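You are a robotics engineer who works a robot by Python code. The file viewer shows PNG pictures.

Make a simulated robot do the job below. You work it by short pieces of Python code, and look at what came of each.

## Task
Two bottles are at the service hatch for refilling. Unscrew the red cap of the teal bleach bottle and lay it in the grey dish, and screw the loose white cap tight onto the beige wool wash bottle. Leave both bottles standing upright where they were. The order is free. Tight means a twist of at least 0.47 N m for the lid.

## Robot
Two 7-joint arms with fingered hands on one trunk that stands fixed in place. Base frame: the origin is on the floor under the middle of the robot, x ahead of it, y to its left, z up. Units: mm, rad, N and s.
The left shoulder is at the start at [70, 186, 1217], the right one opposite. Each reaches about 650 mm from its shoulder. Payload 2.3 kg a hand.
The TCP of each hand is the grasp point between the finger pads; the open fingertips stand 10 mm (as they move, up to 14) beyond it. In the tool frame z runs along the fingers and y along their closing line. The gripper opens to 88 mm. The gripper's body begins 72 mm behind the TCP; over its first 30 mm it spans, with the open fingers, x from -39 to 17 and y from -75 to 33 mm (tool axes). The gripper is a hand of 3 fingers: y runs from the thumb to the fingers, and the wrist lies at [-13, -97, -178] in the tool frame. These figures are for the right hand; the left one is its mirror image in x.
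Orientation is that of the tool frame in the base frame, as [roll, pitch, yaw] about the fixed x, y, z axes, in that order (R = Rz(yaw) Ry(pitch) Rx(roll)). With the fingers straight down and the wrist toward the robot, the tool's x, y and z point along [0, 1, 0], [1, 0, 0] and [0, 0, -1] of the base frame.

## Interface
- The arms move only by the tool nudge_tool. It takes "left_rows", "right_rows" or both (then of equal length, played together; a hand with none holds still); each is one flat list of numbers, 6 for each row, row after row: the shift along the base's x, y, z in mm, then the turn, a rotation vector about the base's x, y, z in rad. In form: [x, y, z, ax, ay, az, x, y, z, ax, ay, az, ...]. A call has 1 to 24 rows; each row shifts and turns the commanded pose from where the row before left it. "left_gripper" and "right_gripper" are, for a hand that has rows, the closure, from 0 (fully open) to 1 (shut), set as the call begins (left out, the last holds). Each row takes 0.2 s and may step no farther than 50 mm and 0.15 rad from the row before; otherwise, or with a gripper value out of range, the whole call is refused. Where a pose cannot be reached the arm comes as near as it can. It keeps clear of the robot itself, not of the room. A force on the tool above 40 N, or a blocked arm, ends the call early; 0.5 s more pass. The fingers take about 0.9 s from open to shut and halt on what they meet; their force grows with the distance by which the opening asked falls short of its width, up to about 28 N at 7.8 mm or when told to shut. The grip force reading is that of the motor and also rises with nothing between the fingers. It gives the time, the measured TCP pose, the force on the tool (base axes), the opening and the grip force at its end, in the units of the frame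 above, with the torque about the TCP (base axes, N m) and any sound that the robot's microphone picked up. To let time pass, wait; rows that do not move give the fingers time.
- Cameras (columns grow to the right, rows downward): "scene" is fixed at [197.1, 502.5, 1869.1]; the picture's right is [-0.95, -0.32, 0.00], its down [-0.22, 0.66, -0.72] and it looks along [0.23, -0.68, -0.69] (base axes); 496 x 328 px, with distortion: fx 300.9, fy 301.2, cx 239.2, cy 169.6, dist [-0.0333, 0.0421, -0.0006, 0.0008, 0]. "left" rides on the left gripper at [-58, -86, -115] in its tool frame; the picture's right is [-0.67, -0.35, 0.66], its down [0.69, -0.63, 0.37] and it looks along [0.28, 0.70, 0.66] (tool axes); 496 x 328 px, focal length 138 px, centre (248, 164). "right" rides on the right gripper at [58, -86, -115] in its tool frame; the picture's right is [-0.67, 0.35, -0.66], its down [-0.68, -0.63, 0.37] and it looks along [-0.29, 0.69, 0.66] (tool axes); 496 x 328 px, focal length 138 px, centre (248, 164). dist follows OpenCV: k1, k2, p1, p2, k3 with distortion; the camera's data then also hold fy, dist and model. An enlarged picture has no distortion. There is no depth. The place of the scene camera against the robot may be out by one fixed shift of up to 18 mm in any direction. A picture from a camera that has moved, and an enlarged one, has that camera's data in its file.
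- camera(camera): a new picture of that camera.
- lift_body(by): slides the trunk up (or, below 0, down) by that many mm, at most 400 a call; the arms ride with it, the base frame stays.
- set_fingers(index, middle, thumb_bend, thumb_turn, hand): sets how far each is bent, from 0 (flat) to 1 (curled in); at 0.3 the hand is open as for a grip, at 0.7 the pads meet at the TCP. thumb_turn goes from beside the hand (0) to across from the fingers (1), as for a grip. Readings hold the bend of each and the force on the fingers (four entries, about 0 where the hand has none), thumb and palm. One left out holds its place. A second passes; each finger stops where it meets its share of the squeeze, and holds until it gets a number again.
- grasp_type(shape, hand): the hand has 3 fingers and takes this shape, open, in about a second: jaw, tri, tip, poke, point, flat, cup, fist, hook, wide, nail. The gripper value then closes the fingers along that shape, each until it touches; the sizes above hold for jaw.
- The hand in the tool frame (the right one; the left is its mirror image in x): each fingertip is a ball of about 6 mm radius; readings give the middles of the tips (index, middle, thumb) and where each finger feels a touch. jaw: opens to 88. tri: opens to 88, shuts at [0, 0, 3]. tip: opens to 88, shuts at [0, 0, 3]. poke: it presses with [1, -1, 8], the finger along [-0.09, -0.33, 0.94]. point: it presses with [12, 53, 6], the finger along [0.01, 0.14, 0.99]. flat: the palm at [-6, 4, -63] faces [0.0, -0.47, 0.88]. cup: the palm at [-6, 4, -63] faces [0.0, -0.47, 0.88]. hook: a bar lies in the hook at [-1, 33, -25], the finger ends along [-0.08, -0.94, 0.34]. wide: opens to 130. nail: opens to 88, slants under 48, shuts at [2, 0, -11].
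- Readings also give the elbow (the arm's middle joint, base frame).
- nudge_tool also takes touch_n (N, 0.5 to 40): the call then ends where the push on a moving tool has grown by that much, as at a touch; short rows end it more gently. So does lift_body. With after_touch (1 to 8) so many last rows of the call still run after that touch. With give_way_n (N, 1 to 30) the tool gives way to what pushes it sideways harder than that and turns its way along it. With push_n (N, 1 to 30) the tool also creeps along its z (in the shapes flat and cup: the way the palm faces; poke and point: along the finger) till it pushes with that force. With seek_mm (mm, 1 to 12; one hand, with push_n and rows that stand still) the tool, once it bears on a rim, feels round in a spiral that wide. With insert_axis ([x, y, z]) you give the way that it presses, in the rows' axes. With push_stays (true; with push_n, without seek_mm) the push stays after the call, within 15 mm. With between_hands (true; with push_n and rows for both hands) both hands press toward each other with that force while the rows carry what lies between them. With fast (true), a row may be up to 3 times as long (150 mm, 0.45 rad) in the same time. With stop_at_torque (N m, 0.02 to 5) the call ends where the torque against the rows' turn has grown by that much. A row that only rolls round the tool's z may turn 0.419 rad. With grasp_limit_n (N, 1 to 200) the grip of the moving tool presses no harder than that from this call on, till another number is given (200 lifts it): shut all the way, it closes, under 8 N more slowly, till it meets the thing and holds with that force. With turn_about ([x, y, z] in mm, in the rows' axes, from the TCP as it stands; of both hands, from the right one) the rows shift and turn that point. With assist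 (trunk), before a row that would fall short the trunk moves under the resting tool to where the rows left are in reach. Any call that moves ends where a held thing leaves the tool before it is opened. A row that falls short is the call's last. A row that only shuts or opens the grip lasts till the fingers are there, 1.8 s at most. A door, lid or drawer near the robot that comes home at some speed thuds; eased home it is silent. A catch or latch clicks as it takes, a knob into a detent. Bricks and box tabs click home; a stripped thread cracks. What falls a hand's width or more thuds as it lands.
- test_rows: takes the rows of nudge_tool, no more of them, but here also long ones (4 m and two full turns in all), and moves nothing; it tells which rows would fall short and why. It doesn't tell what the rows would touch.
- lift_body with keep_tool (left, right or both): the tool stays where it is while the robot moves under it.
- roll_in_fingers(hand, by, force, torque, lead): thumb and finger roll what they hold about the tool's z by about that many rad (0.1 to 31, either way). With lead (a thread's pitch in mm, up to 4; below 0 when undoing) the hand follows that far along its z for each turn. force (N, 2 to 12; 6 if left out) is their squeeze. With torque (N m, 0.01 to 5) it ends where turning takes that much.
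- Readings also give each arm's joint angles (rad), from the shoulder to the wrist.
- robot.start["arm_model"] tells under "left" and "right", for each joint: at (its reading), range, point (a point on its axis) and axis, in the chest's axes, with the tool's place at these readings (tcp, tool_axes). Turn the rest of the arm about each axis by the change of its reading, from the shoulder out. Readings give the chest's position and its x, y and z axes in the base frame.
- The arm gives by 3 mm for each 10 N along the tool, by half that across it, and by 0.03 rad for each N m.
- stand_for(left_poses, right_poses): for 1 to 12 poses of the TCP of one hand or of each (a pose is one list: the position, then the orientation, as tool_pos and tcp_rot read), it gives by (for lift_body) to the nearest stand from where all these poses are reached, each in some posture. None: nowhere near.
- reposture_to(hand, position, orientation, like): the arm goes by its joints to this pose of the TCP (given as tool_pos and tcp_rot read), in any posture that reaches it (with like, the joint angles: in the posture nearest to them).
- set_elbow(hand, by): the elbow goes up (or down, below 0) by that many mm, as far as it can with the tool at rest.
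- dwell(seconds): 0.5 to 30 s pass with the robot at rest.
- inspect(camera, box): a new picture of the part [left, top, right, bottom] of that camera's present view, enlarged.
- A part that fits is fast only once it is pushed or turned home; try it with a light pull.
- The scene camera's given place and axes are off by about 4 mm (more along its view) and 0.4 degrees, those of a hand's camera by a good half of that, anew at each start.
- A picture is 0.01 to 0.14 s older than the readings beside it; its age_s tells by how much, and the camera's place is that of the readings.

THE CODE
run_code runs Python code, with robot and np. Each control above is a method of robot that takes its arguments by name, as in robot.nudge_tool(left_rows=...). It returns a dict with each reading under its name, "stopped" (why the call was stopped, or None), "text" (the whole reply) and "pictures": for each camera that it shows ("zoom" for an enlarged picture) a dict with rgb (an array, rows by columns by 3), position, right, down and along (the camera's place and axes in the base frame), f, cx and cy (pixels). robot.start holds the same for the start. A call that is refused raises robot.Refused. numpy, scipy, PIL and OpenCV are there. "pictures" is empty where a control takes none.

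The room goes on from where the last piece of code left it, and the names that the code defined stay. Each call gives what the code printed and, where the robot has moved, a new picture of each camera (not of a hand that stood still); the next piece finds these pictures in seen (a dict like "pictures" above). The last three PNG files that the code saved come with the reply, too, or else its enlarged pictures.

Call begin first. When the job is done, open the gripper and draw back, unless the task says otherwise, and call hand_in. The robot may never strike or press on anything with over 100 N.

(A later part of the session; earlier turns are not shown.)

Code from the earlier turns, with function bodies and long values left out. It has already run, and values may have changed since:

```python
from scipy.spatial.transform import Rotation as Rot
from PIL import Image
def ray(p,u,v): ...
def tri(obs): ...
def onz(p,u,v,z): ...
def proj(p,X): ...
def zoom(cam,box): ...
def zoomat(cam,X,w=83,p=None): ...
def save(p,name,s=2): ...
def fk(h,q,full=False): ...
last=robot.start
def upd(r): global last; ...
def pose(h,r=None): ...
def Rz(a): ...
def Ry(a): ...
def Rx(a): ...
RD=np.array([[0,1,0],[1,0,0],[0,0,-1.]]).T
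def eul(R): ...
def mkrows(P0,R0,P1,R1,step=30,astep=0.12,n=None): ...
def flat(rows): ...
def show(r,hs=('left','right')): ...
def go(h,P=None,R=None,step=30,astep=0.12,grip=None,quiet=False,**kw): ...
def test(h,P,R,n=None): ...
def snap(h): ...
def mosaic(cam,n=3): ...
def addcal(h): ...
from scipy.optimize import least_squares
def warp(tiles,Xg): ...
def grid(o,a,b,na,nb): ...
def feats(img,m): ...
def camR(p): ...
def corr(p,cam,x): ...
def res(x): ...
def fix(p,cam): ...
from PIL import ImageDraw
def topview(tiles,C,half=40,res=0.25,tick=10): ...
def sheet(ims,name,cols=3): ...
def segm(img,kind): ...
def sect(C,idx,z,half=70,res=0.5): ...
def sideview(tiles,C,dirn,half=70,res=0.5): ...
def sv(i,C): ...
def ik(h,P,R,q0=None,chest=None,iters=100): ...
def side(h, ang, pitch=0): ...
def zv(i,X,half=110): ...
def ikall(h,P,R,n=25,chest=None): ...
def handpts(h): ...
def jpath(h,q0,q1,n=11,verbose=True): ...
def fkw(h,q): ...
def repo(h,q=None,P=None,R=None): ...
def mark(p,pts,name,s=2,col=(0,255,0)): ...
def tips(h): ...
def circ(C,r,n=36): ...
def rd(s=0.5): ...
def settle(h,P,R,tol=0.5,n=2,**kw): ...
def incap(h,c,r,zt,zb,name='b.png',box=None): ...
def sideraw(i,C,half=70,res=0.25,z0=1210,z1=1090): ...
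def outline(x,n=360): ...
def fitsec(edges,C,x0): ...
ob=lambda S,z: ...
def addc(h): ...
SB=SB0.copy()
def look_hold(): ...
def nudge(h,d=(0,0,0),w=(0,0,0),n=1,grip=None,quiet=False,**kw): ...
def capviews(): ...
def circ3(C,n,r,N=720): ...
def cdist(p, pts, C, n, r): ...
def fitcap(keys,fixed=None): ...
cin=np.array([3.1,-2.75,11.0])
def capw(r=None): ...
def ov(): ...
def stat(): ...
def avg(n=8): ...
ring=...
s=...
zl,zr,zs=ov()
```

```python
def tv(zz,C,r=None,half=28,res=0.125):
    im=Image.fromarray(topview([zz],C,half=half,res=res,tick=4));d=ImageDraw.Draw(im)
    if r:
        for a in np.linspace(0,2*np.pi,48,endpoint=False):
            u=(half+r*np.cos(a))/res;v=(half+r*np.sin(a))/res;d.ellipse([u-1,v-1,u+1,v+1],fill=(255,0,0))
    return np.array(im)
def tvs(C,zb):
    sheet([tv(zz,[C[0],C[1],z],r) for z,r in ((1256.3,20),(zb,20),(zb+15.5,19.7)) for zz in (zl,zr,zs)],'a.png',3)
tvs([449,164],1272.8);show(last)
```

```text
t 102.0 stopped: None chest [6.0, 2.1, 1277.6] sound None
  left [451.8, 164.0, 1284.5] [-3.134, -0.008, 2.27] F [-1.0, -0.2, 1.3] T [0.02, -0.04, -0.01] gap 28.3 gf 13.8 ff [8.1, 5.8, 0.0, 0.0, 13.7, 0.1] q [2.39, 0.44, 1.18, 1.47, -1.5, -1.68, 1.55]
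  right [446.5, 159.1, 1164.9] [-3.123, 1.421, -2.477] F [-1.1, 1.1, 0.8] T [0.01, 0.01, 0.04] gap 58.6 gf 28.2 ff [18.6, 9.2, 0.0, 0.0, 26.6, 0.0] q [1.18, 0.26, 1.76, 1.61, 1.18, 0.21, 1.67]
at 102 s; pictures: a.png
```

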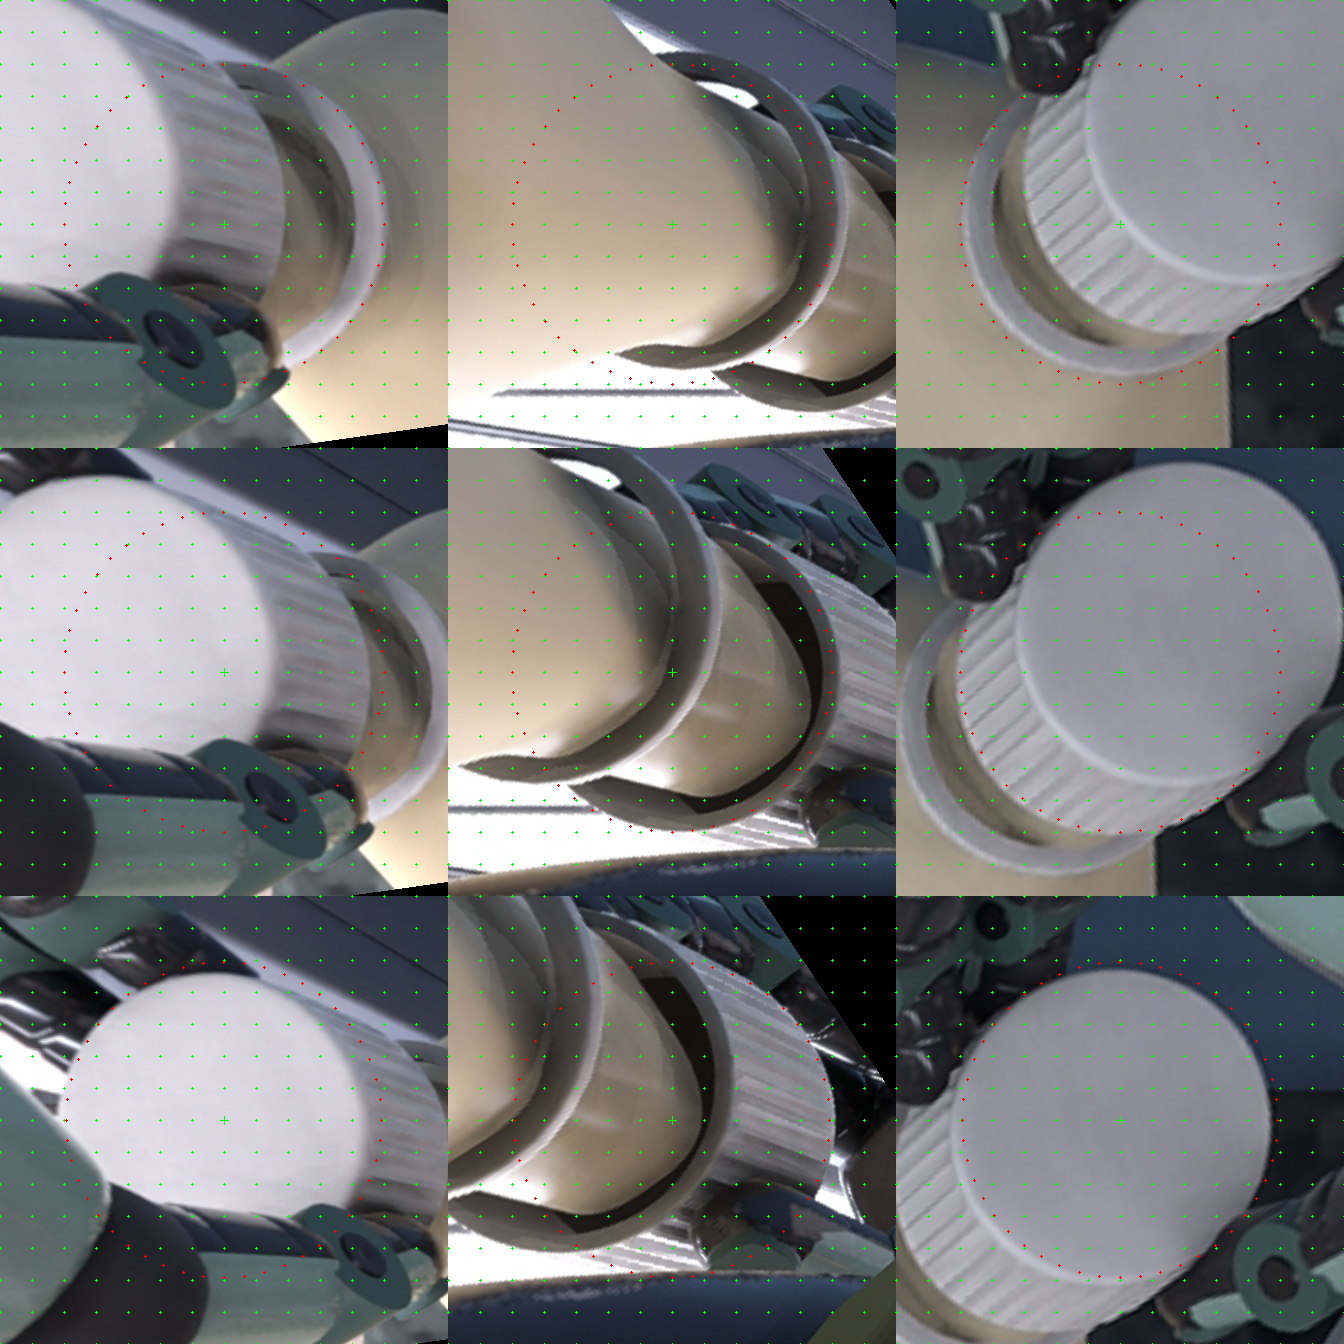

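```python
nudge('left',[0,0,6],n=2);r=rd(1);print(r['text'])
z=fix(zoom('right',[90,60,350,290]),'right');mark(z,np.vstack([tips('right'),ob(SB,1165),ob(SB,1050)]),'b.png')
z=fix(zoom('scene',[140,215,240,310]),'scene');mark(z,np.vstack([tips('right'),ob(SB,1165),ob(SB,1050),circ([446.4,164.8,1256.3],20)]),'c.png')
z=fix(zoom('left',[240,160,380,280]),'left');_=mark(z,np.vstack([tips('right'),ob(SB,1165),circ([446.4,164.8,1256.3],20)]),'a.png')
```

```text
t 102.6 stopped: None chest [6.3, 1.9, 1277.5] sound None
  left [453.4, 161.4, 1289.5] [-3.134, -0.008, 2.27] F [0.3, 0.2, -0.5] T [0.02, 0.01, 0.01] gap 28.8 gf 14.1 ff [7.6, 7.4, 0.0, 0.0, 14.4, 0.0] q [2.4, 0.43, 1.18, 1.45, -1.49, -1.68, 1.53]
time: 103.6
left_tool_pos: [453.3, 161.6, 1289.5]
left_tcp_rot: [-3.134, -0.008, 2.27]
left_wrist_force: [-0.3, -0.1, 0.1]
left_mean force: [-0.17, -0.29, -0.19]
left_ft_torque: [0.02, -0.02, -0.03]
left_finger_gap: 29.1
left_grasp_force: 14.1
left_shape: jaw
left_bend: [0.59, 0.59, 0.55, 1.0]
left_finger forces: [7.8, 6.7, 0.0, 0.0, 13.7, 0.0]
left_fingertips: [[-4.1, 18.1, 3.7], [7.3, 18.5, 2.7], [0.9, -25.7, 3.4]]
left_touch: [[-4.3, 14.2, 4.3], [7.2, 15.0, 3.3], [0.8, -22.9, 3.8]]
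left_joint angles: [2.4, 0.435, 1.183, 1.45, -1.491, -1.684, 1.531]
left_elbow: [221.2, 264.0, 1431.6]
right_tool_pos: [446.7, 159.1, 1166.3]
right_tcp_rot: [-3.123, 1.422, -2.477]
right_wrist_force: [0.8, -0.4, -0.1]
right_mean force: [-0.3, 0.23, 0.02]
right_ft_torque: [0.01, 0.02, 0.0]
right_finger_gap: 58.4
right_grasp_force: 28.1
right_shape: jaw
right_bend: [0.42, 0.41, 0.48, 0.99]
right_finger forces: [17.9, 9.4, 0.0, 0.0, 26.8, 0.0]
right_fingertips: [[5.4, 36.9, 3.3], [-9.4, 37.1, 3.3], [1.5, -37.0, 3.3]]
right_touch: [[5.7, 34.5, 4.1], [-9.7, 34.3, 2.6], [0.6, -34.0, 3.3]]
right_joint angles: [1.182, 0.255, 1.759, 1.607, 1.182, 0.213, 1.669]
right_elbow: [279.4, -224.6, 1193.1]
trunk travel left (down, up): [-836.0, 4.0]
chest position: [6.2, 1.8, 1277.6]
chest axes: [[1.0, 0.0, -0.0056], [0.0, 1.0, -0.0011], [0.0056, 0.0011, 1.0]]
at 104 s; pictures: scene, left, b.png, c.png, a.png
```

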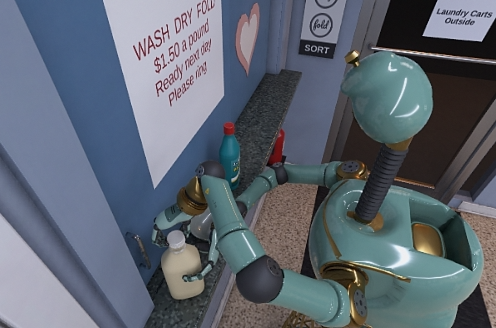

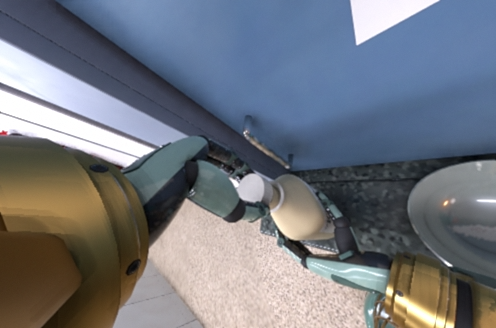

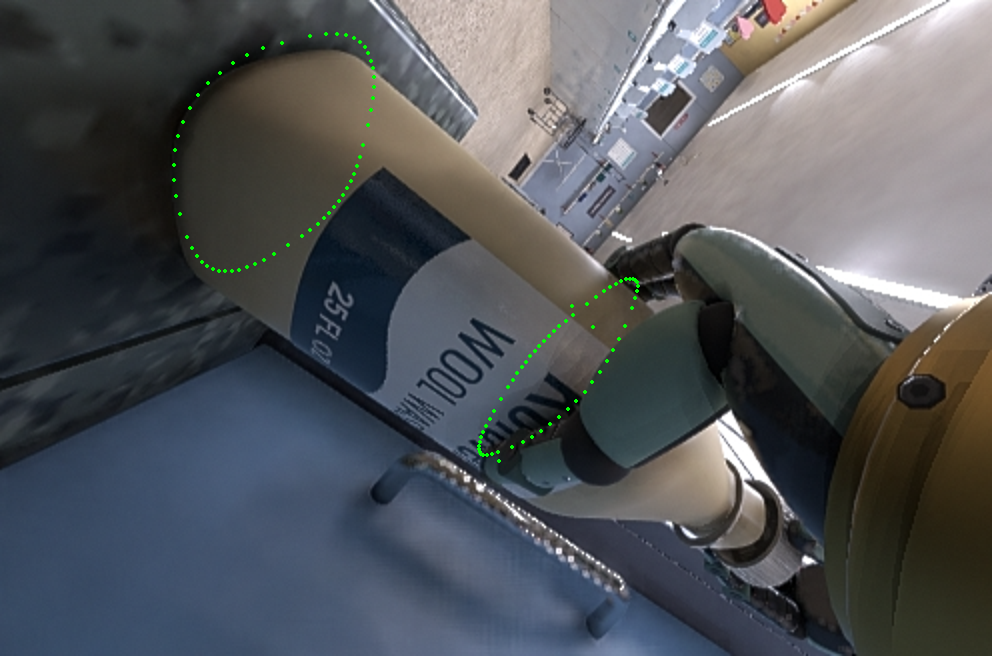

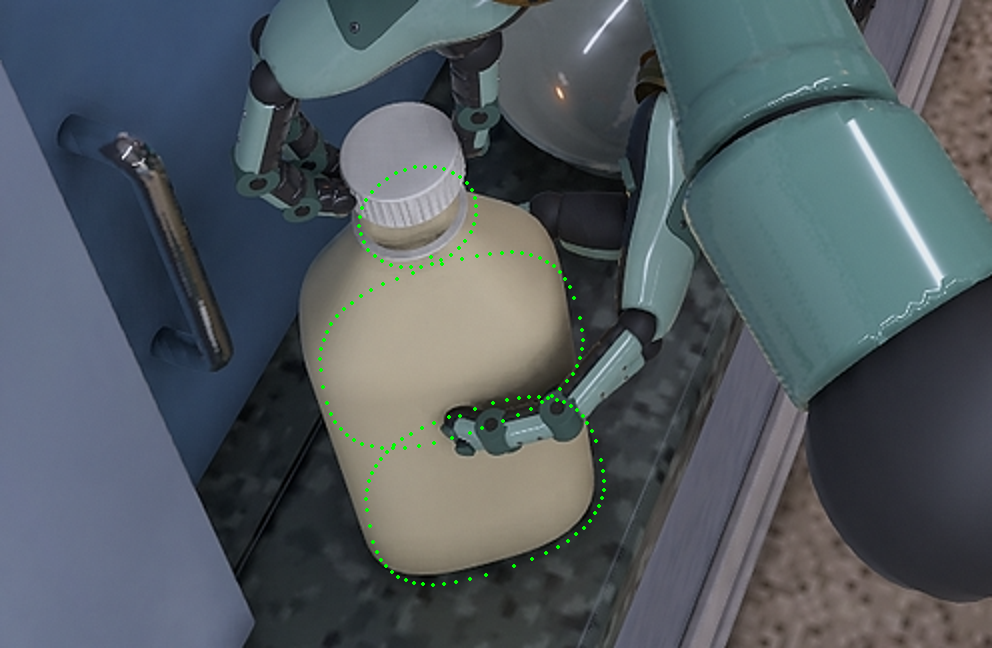

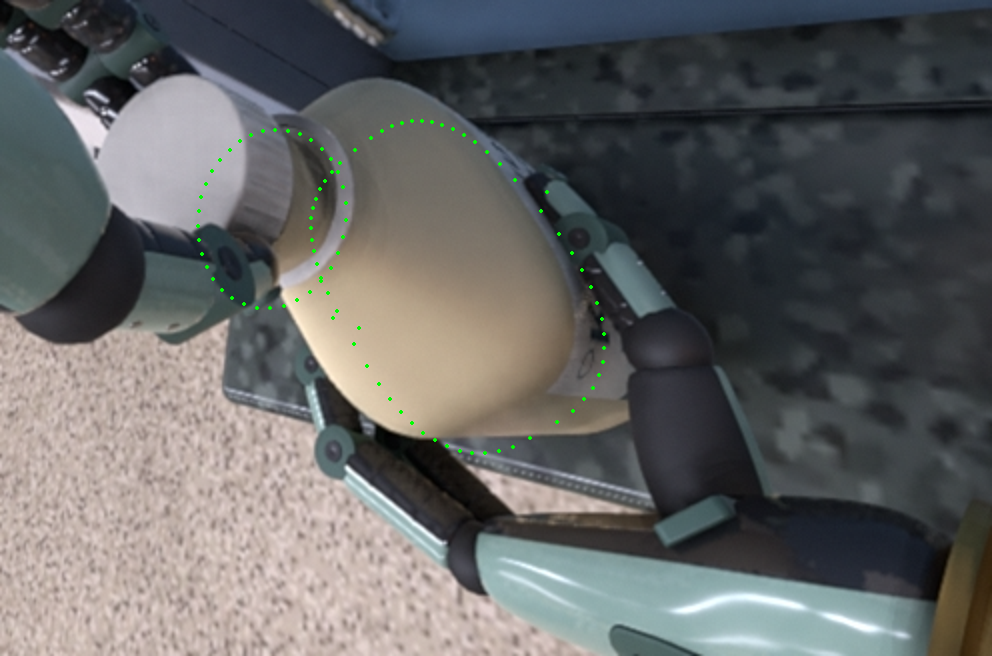

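```python
zl,zr,zs=capviews();stat();tvs([449.5,163.5],1278.3)
```

```text
cap [ 449.1  162.2 1278.5] [-0.001  0.004  1.   ] yaw 0.699 L F [-0.17, -0.29, -0.19] [-0.3, -0.1, 0.1] T [0.02, -0.02, -0.03] R F [-0.3, 0.23, 0.02] T [0.01, 0.02, 0.0] ff [7.8, 6.7, 0.0, 0.0, 13.7, 0.0]
at 104 s; pictures: a.png
```

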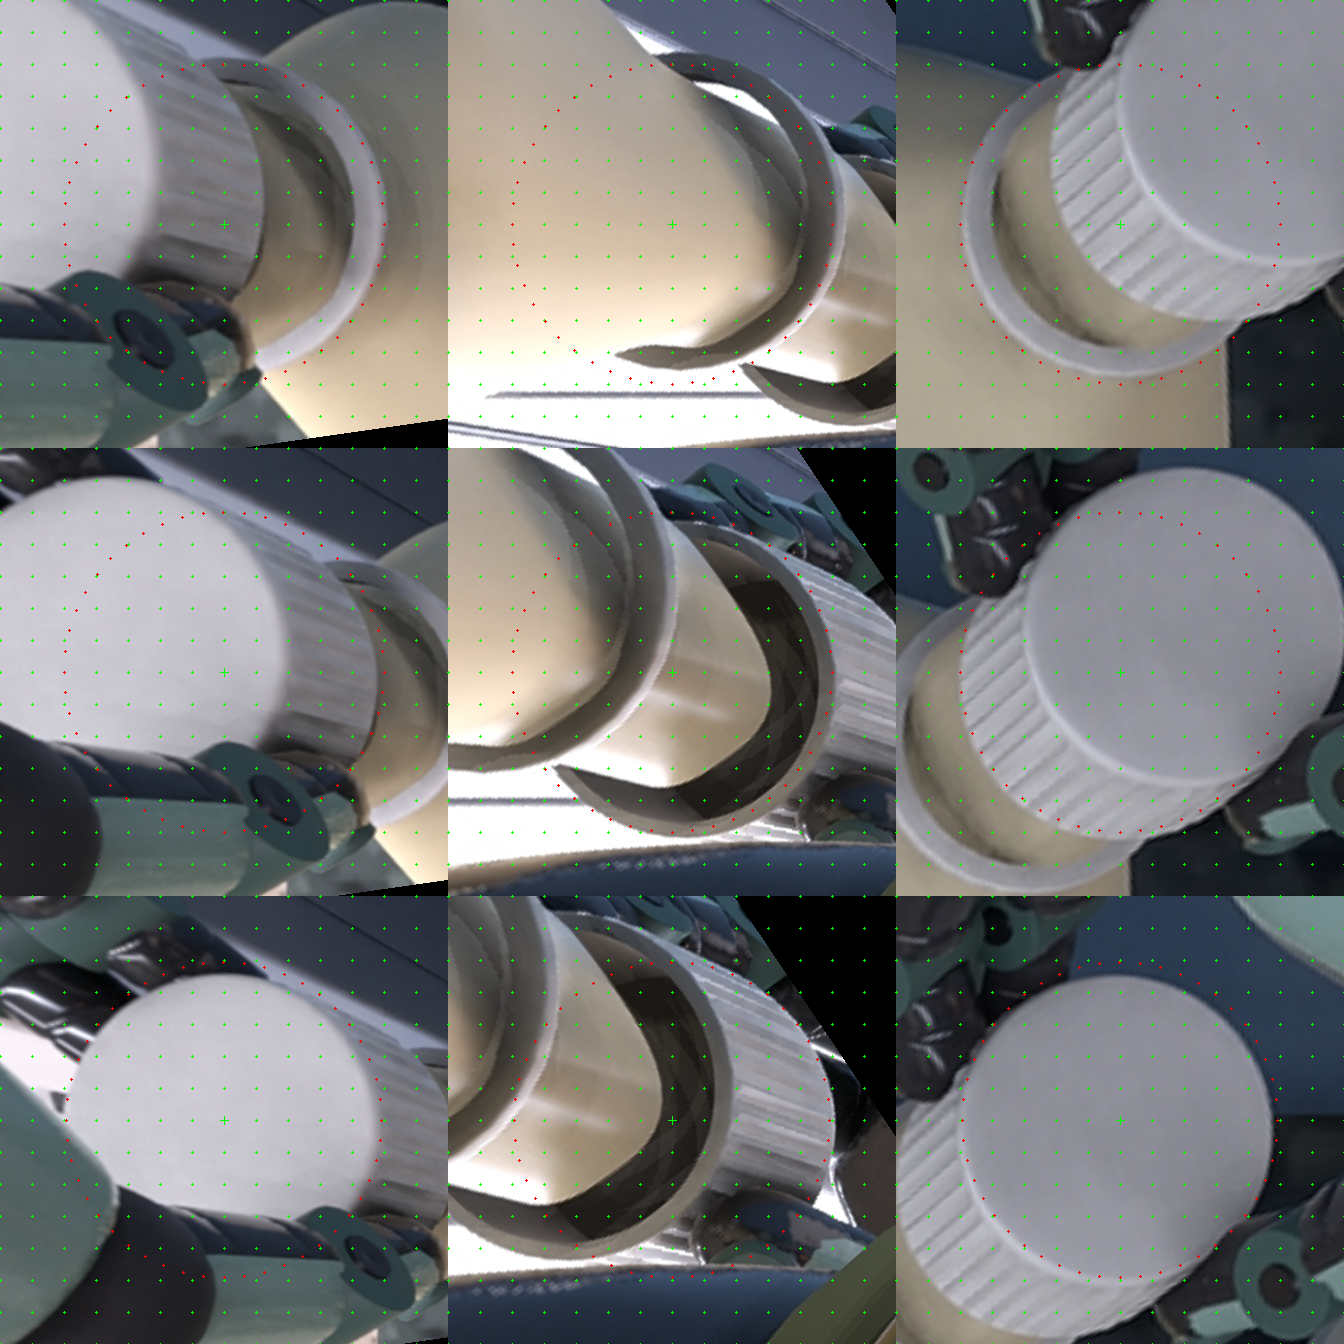

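```python
nudge('left',[2.1,-0.2,-2.5],n=3);rd(1);stat()
zl,zr,zs=capviews();tvs([450.5,163.4],1275.8)
```

```text
t 104.5 stopped: None chest [6.2, 1.8, 1277.6] sound None
  left [456.0, 162.0, 1288.4] [-3.134, -0.008, 2.27] F [-0.5, 0.1, -1.0] T [-0.01, 0.04, -0.02] gap 29.3 gf 14.3 ff [8.9, 6.4, 0.0, 0.1, 14.3, 0.0] q [2.39, 0.43, 1.18, 1.44, -1.49, -1.68, 1.53]
cap [ 450.7  164.1 1277.2] [-0.001  0.004  1.   ] yaw 0.699 L F [-0.19, -0.1, -0.27] [-0.3, -0.1, -0.6] T [0.02, -0.02, 0.01] R F [0.02, 0.39, 0.12] T [0.0, 0.05, -0.03] ff [9.0, 6.3, 0.1, 0.0, 14.3, 0.0]
at 105 s; pictures: scene, a.png
```

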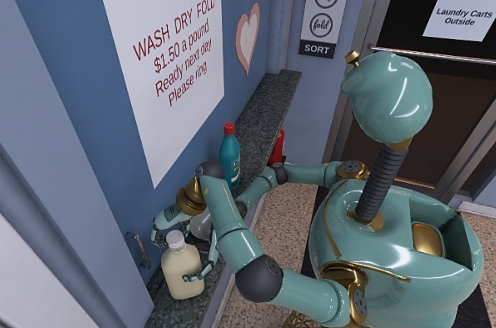

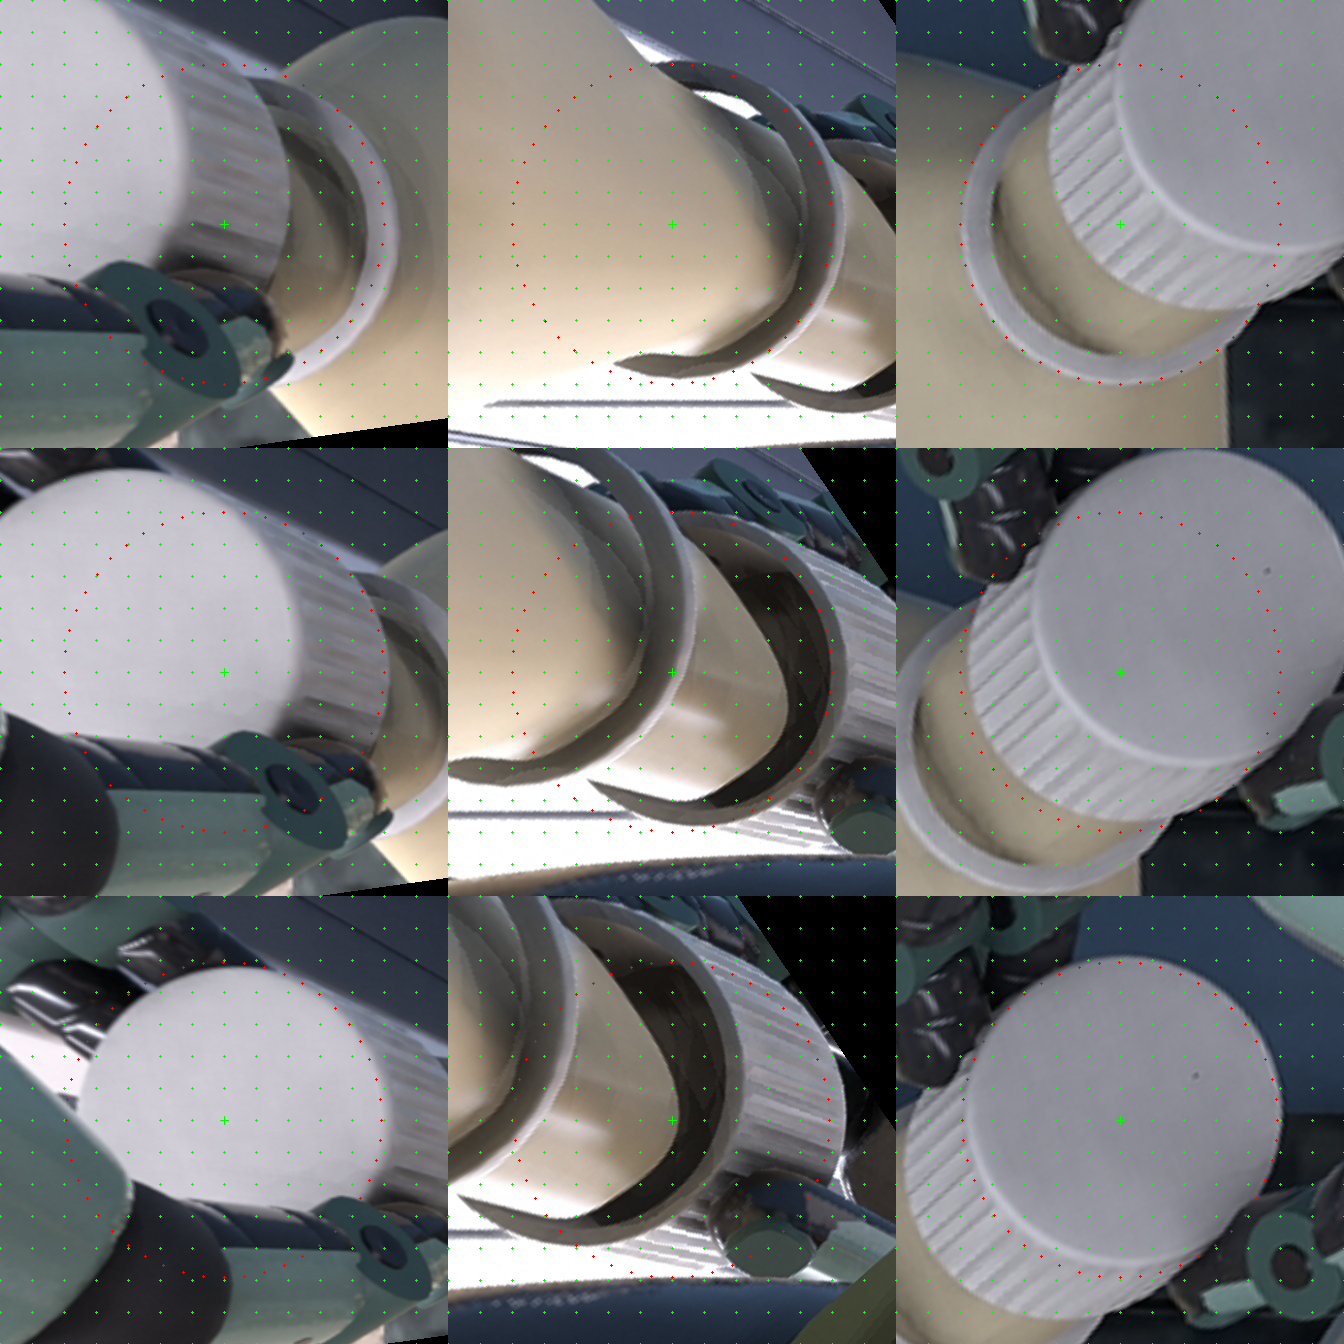

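```python
r=nudge('left',[-0.3,0,-17],n=17,touch_n=3.5);rd(1);stat();avg(4)
zl,zr,zs=capviews();tvs([450.5,163.4],capw()[0][2]);save(zr,'b.png');save(zs,'c.png')
```

```text
t 109.2 stopped: stopped in row 16 (left hand): the force on the tool changed by as much as was asked; the commanded pose now lies on the row's line, as far along as the tool got chest [5.8, 1.4, 1277.6] sound None
  left [455.5, 162.6, 1274.9] [-3.136, -0.008, 2.27] F [0.4, -1.0, 1.6] T [0.06, 0.01, 0.02] gap 29.2 gf 13.9 ff [9.0, 5.9, 0.0, 0.0, 13.9, 0.1] q [2.38, 0.44, 1.16, 1.5, -1.5, -1.65, 1.57]
cap [ 451.3  163.3 1263.9] [-0.003  0.003  1.   ] yaw 0.699 L F [1.27, -0.99, 1.68] [0.9, 0.1, 1.7] T [0.0, 0.0, 0.0] R F [-1.18, 0.71, -0.03] T [-0.01, -0.04, 0.04] ff [8.9, 5.9, 0.0, 0.0, 13.9, 0.0]
L F [ 0.83 -0.62  1.3 ] T [ 0.042 -0.035  0.015] | R F [-0.95  0.88  0.02] T [-0.008 -0.003 -0.022]
at 112 s; pictures: scene, left, a.png, b.png, c.png
```

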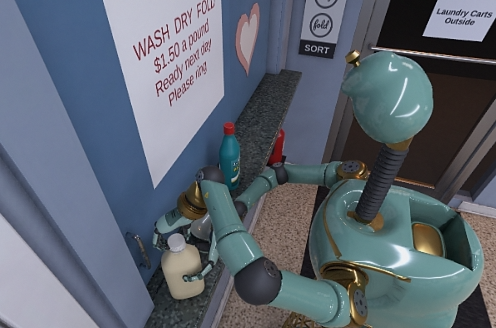

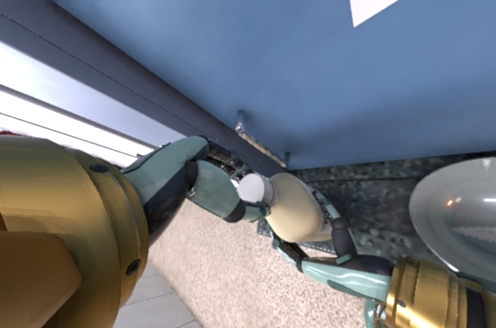

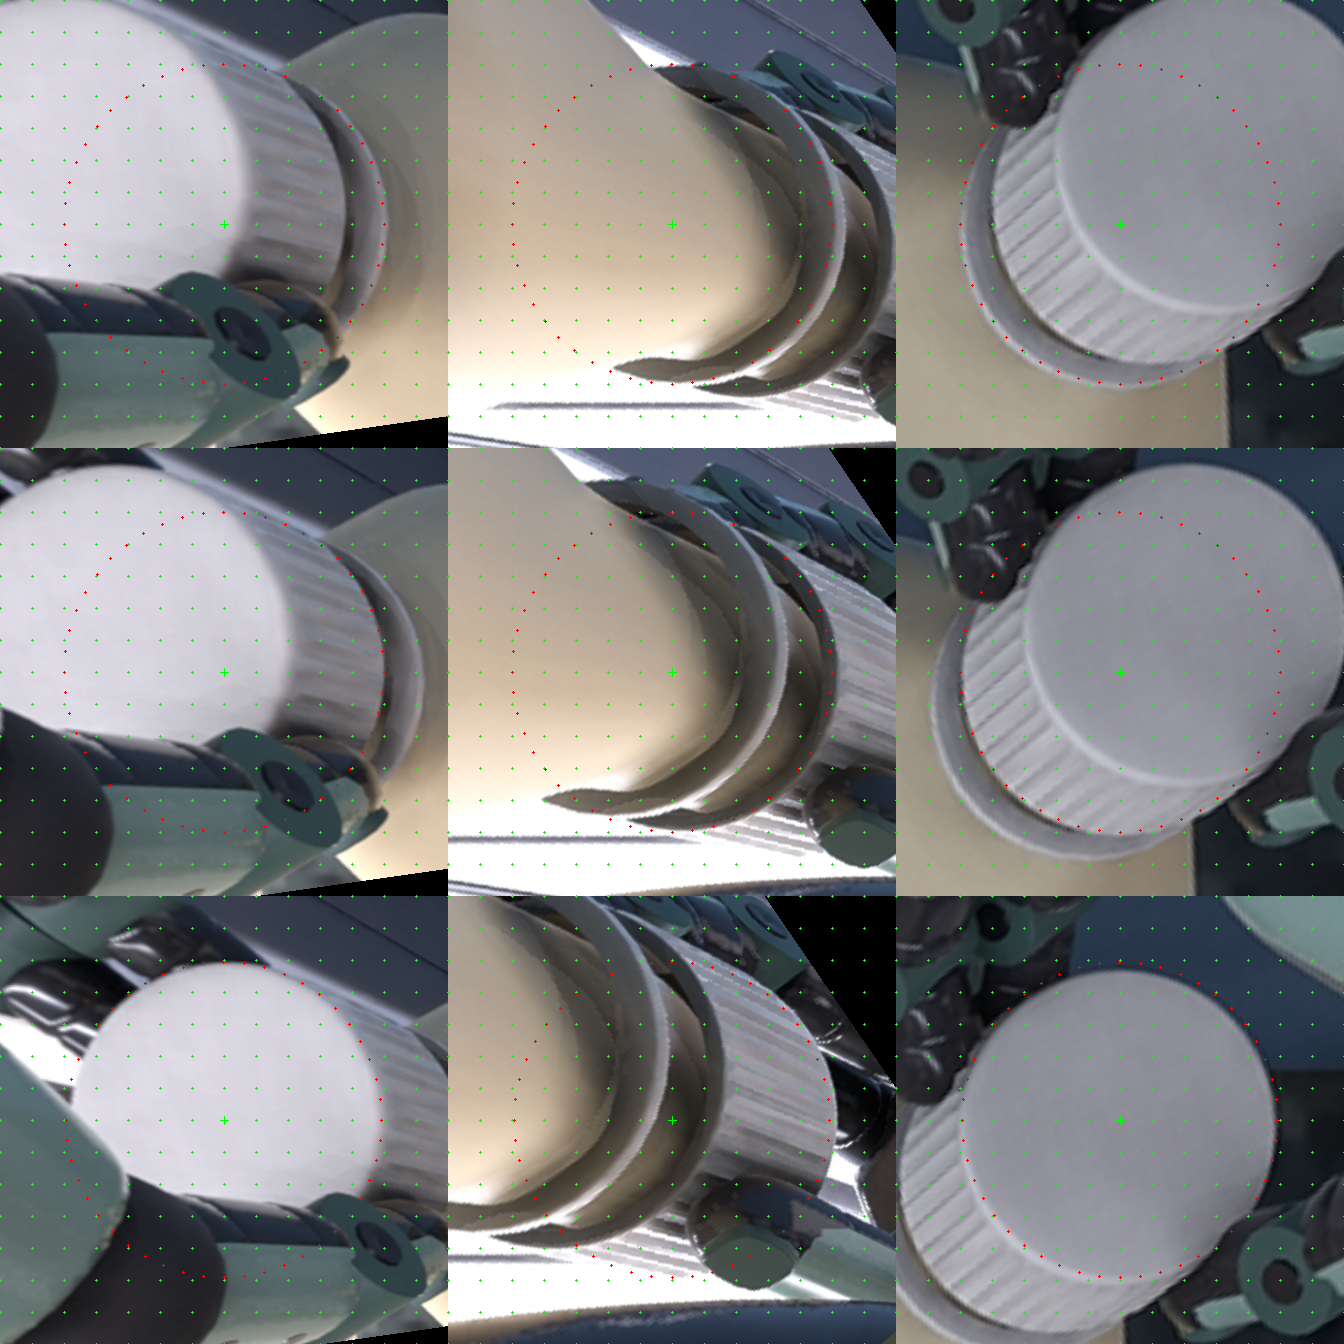

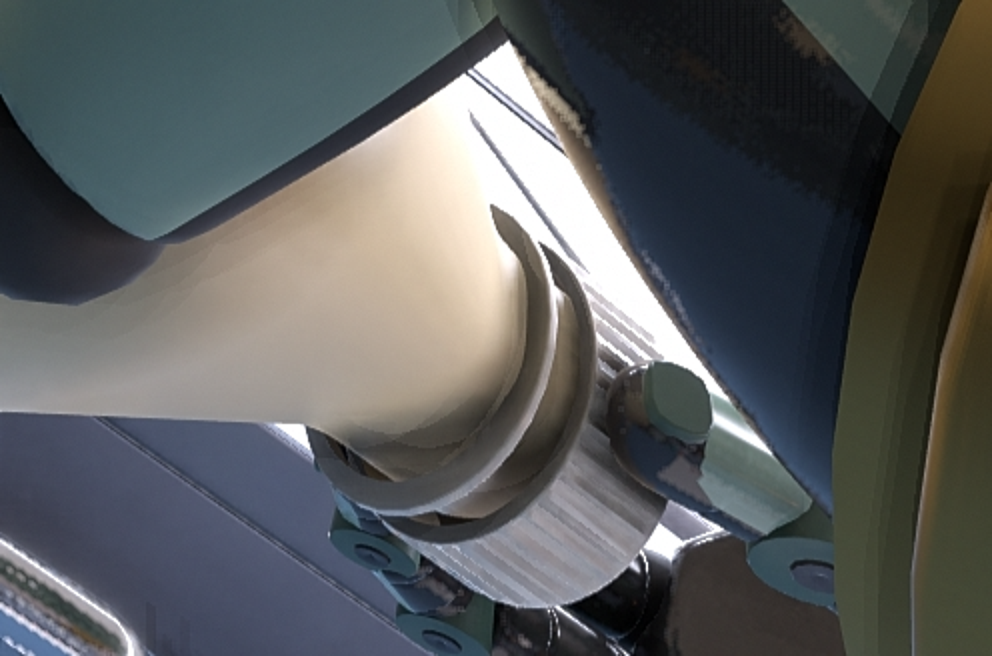

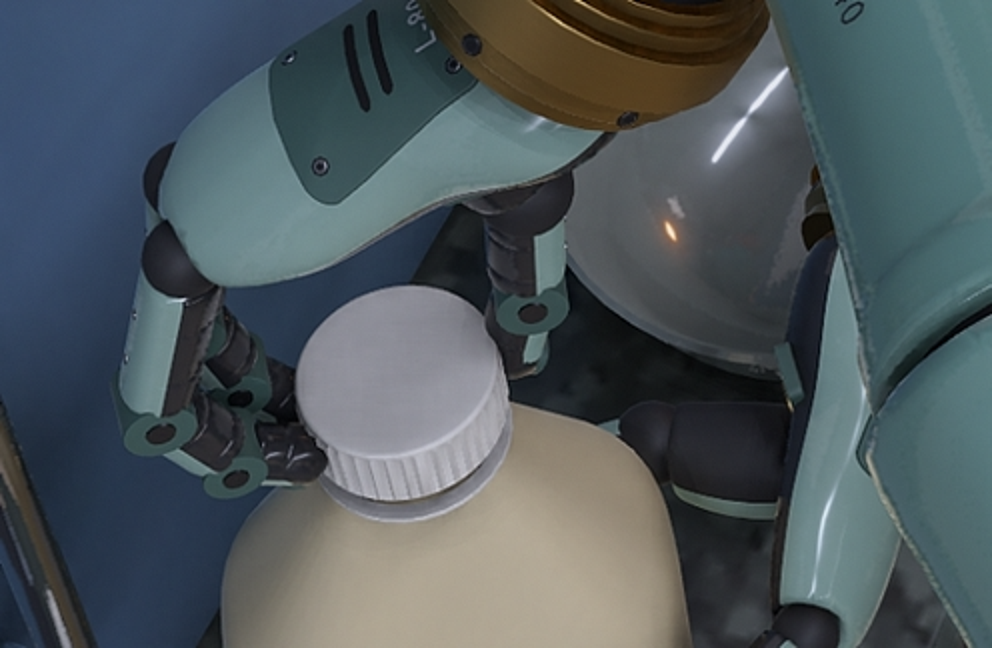

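```python
r=nudge('left',n=6,push_n=4);stat()
def turn(h,ang,about,n=None,**kw):
    n=n or int(np.ceil(abs(ang)/0.07))
    r=nudge(h,w=[0,0,ang],n=n,turn_about=[float(x) for x in about],quiet=True,**kw);return r
def ab():
    P,R=pose('left');return R@np.array([cin[0],cin[1],3.5])
for k in range(3):
    r=turn('left',-0.5,ab(),push_n=4,stop_at_torque=0.3);stat();print(r['stopped'],[l for l in r['text'].split('\n') if 'sound' in l or 'heard' in l])
    if r['stopped'] or np.linalg.norm(last['left_wrist_force'][:2])>7:break
zl,zr,zs=capviews();save(zl,'a.png');save(zr,'b.png');save(zs,'c.png')
```

```text
t 113.6 stopped: None chest [6.2, 0.7, 1279.3] sound None
  left [454.5, 163.4, 1272.9] [-3.134, -0.006, 2.271] F [0.4, -0.2, 3.1] T [0.0, -0.01, 0.04] gap 29.8 gf 13.3 ff [8.4, 6.9, 0.0, 0.1, 14.7, 0.0] q [2.38, 0.44, 1.16, 1.5, -1.5, -1.64, 1.57]
cap [ 450.3  164.  1261.9] [-0.003  0.006  1.   ] yaw 0.7 L F [0.83, -0.66, 3.05] [0.4, -0.2, 3.1] T [0.0, -0.01, 0.04] R F [-0.56, 0.5, 0.02] T [-0.02, 0.01, -0.04] ff [8.4, 6.9, 0.0, 0.1, 14.7, 0.0]
cap [ 449.5  163.5 1262.3] [-0.003  0.004  1.   ] yaw 0.207 L F [0.83, -0.66, 3.05] [0.6, -1.5, 4.4] T [0.01, -0.02, 0.04] R F [-0.56, 0.5, 0.02] T [-0.05, -0.05, -0.02] ff [8.2, 6.9, 0.1, 0.0, 14.1, 0.1]
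None []
cap [ 451.   162.8 1262.3] [-0.003 -0.002  1.   ] yaw -0.295 L F [0.83, -0.66, 3.05] [1.8, -1.8, 3.2] T [-0.01, 0.03, 0.05] R F [-0.56, 0.5, 0.02] T [-0.09, -0.06, -0.04] ff [8.7, 7.1, 0.0, 0.1, 14.1, 0.0]
None []
cap [ 451.2  164.5 1259.9] [-0.  0.  1.] yaw -0.797 L F [0.83, -0.66, 3.05] [0.3, -2.9, 3.3] T [-0.06, -0.03, 0.03] R F [-0.56, 0.5, 0.02] T [-0.07, -0.01, 0.01] ff [8.9, 7.4, 0.0, 0.0, 13.7, 0.1]
None []
at 120 s; pictures: scene, left, a.png, b.png, c.png
```

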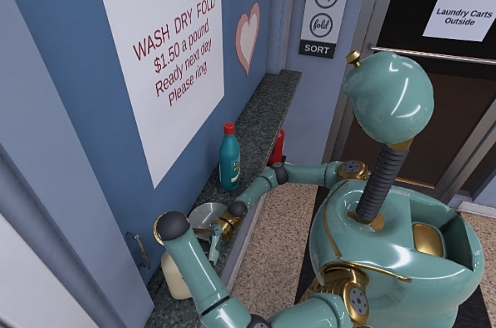

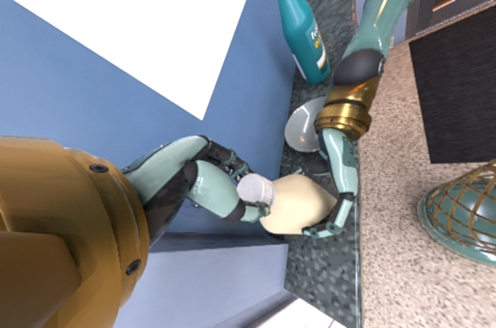

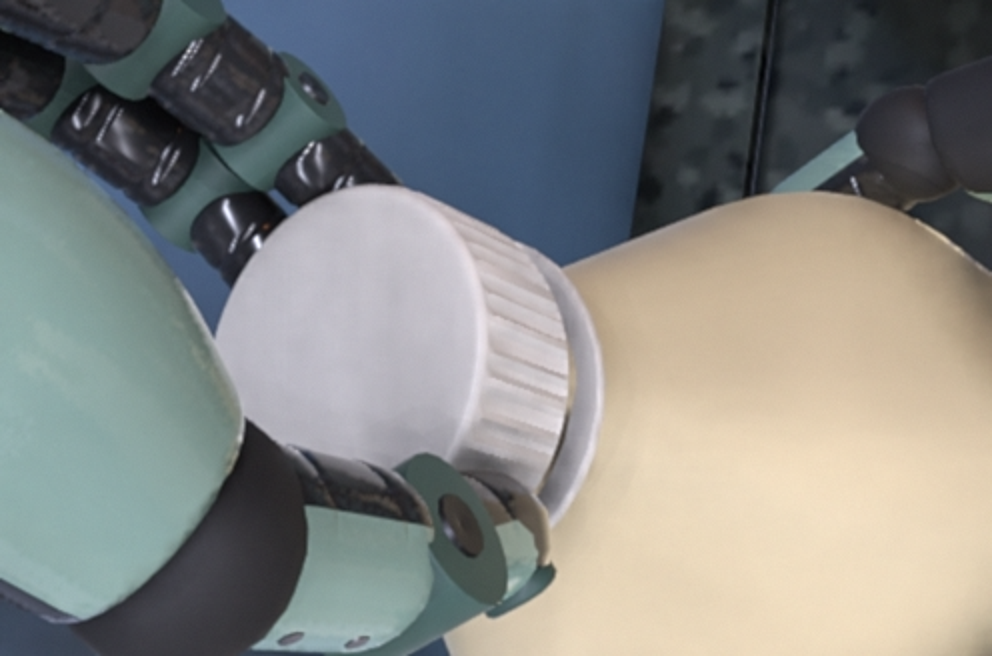

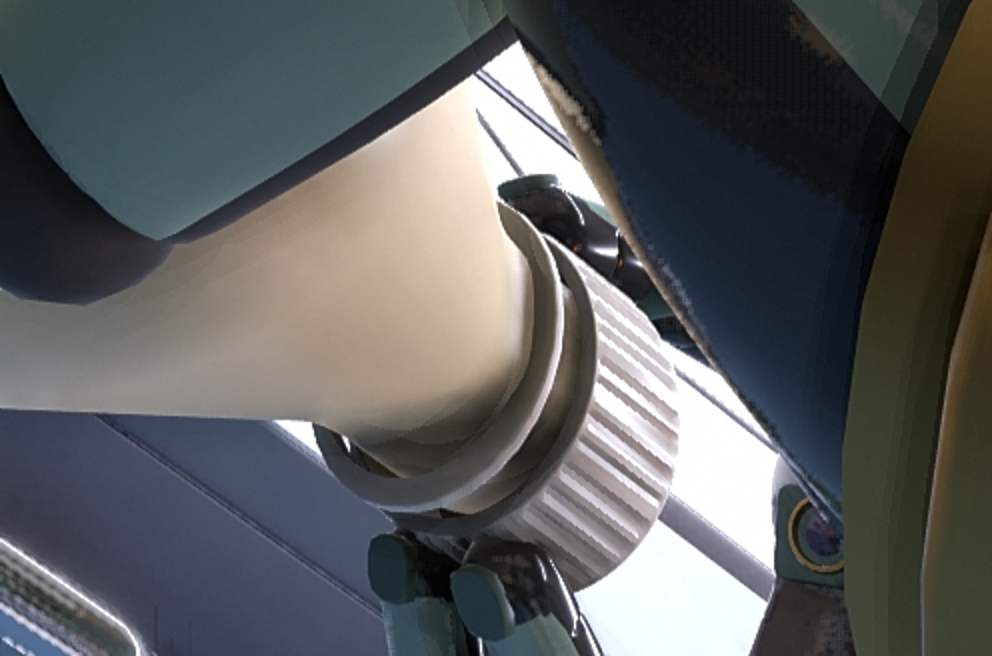

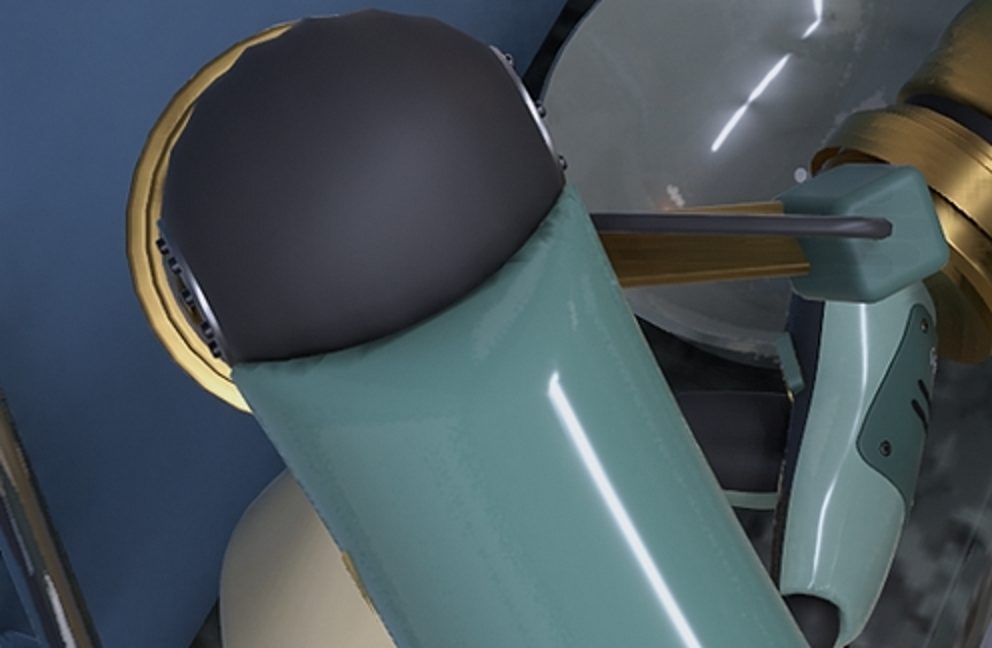

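```python
def yaw(h): return float(Rot.from_matrix(pose(h)[1]@RD.T).as_rotvec()[2])
r=turn('left',-0.4,ab(),push_n=4,stop_at_torque=0.3);rd();stat();print(r['stopped'])
total=0.7-yaw('left');print('total',total)
def ringview(name='b.png'):
    z=fix(zoom('right',[262,216,345,271]),'right');save(z,name);return z
ringview('a.png')
nudge('left',[0,0,0.8],n=1)
r=nudge('left',n=2,grip=0.32);rd();stat();print(last['left_fingertips'])
ringview('b.png')
save(fix(zoom('left',[215,155,315,221]),'left'),'c.png')
```

```text
cap [ 450.5  163.9 1262.2] [0.003 0.001 1.   ] yaw -1.196 L F [0.86, -3.07, 4.02] [1.8, -3.3, 2.8] T [-0.07, -0.05, 0.01] R F [-1.01, 2.6, 0.59] T [-0.07, -0.06, -0.03] ff [9.5, 7.9, 0.0, 0.0, 14.2, 0.0]
None
total 1.895759409632152
t 122.2 stopped: None chest [6.8, 1.6, 1278.2] sound None
  left [448.9, 159.9, 1273.5] [-3.138, -0.009, 0.377] F [0.7, -2.1, 2.5] T [0.01, -0.03, 0.05] gap 29.9 gf 14.1 ff [8.5, 7.7, 0.1, 0.0, 13.4, 0.1] q [2.09, 0.71, 1.48, 1.15, -0.9, -1.45, -0.68]
t 123.7 stopped: None chest [7.8, 1.5, 1278.7] sound None
  left [450.8, 159.7, 1271.8] [-3.136, -0.009, 0.375] F [-0.4, -0.1, -0.1] T [-0.01, -0.03, -0.01] gap 61.3 gf 0.1 ff [0.1, 0.0, 0.0, 0.0, 0.1, 0.0] q [2.09, 0.72, 1.47, 1.15, -0.9, -1.45, -0.68]
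cap [ 452.7  163.4 1260.9] [0.003 0.001 1.   ] yaw -1.196 L F [0.45, -0.02, -0.07] [-0.4, 0.6, 0.3] T [0.01, -0.03, -0.01] R F [-0.09, -0.23, 0.58] T [-0.02, -0.03, -0.01] ff [0.1, 0.0, 0.0, 0.0, 0.0, 0.0]
[[-5.6, 34.2, 3.6], [8.8, 35.7, 2.2], [-0.2, -37.0, 3.2]]
at 124 s; pictures: scene, left, a.png, b.png, c.png
```

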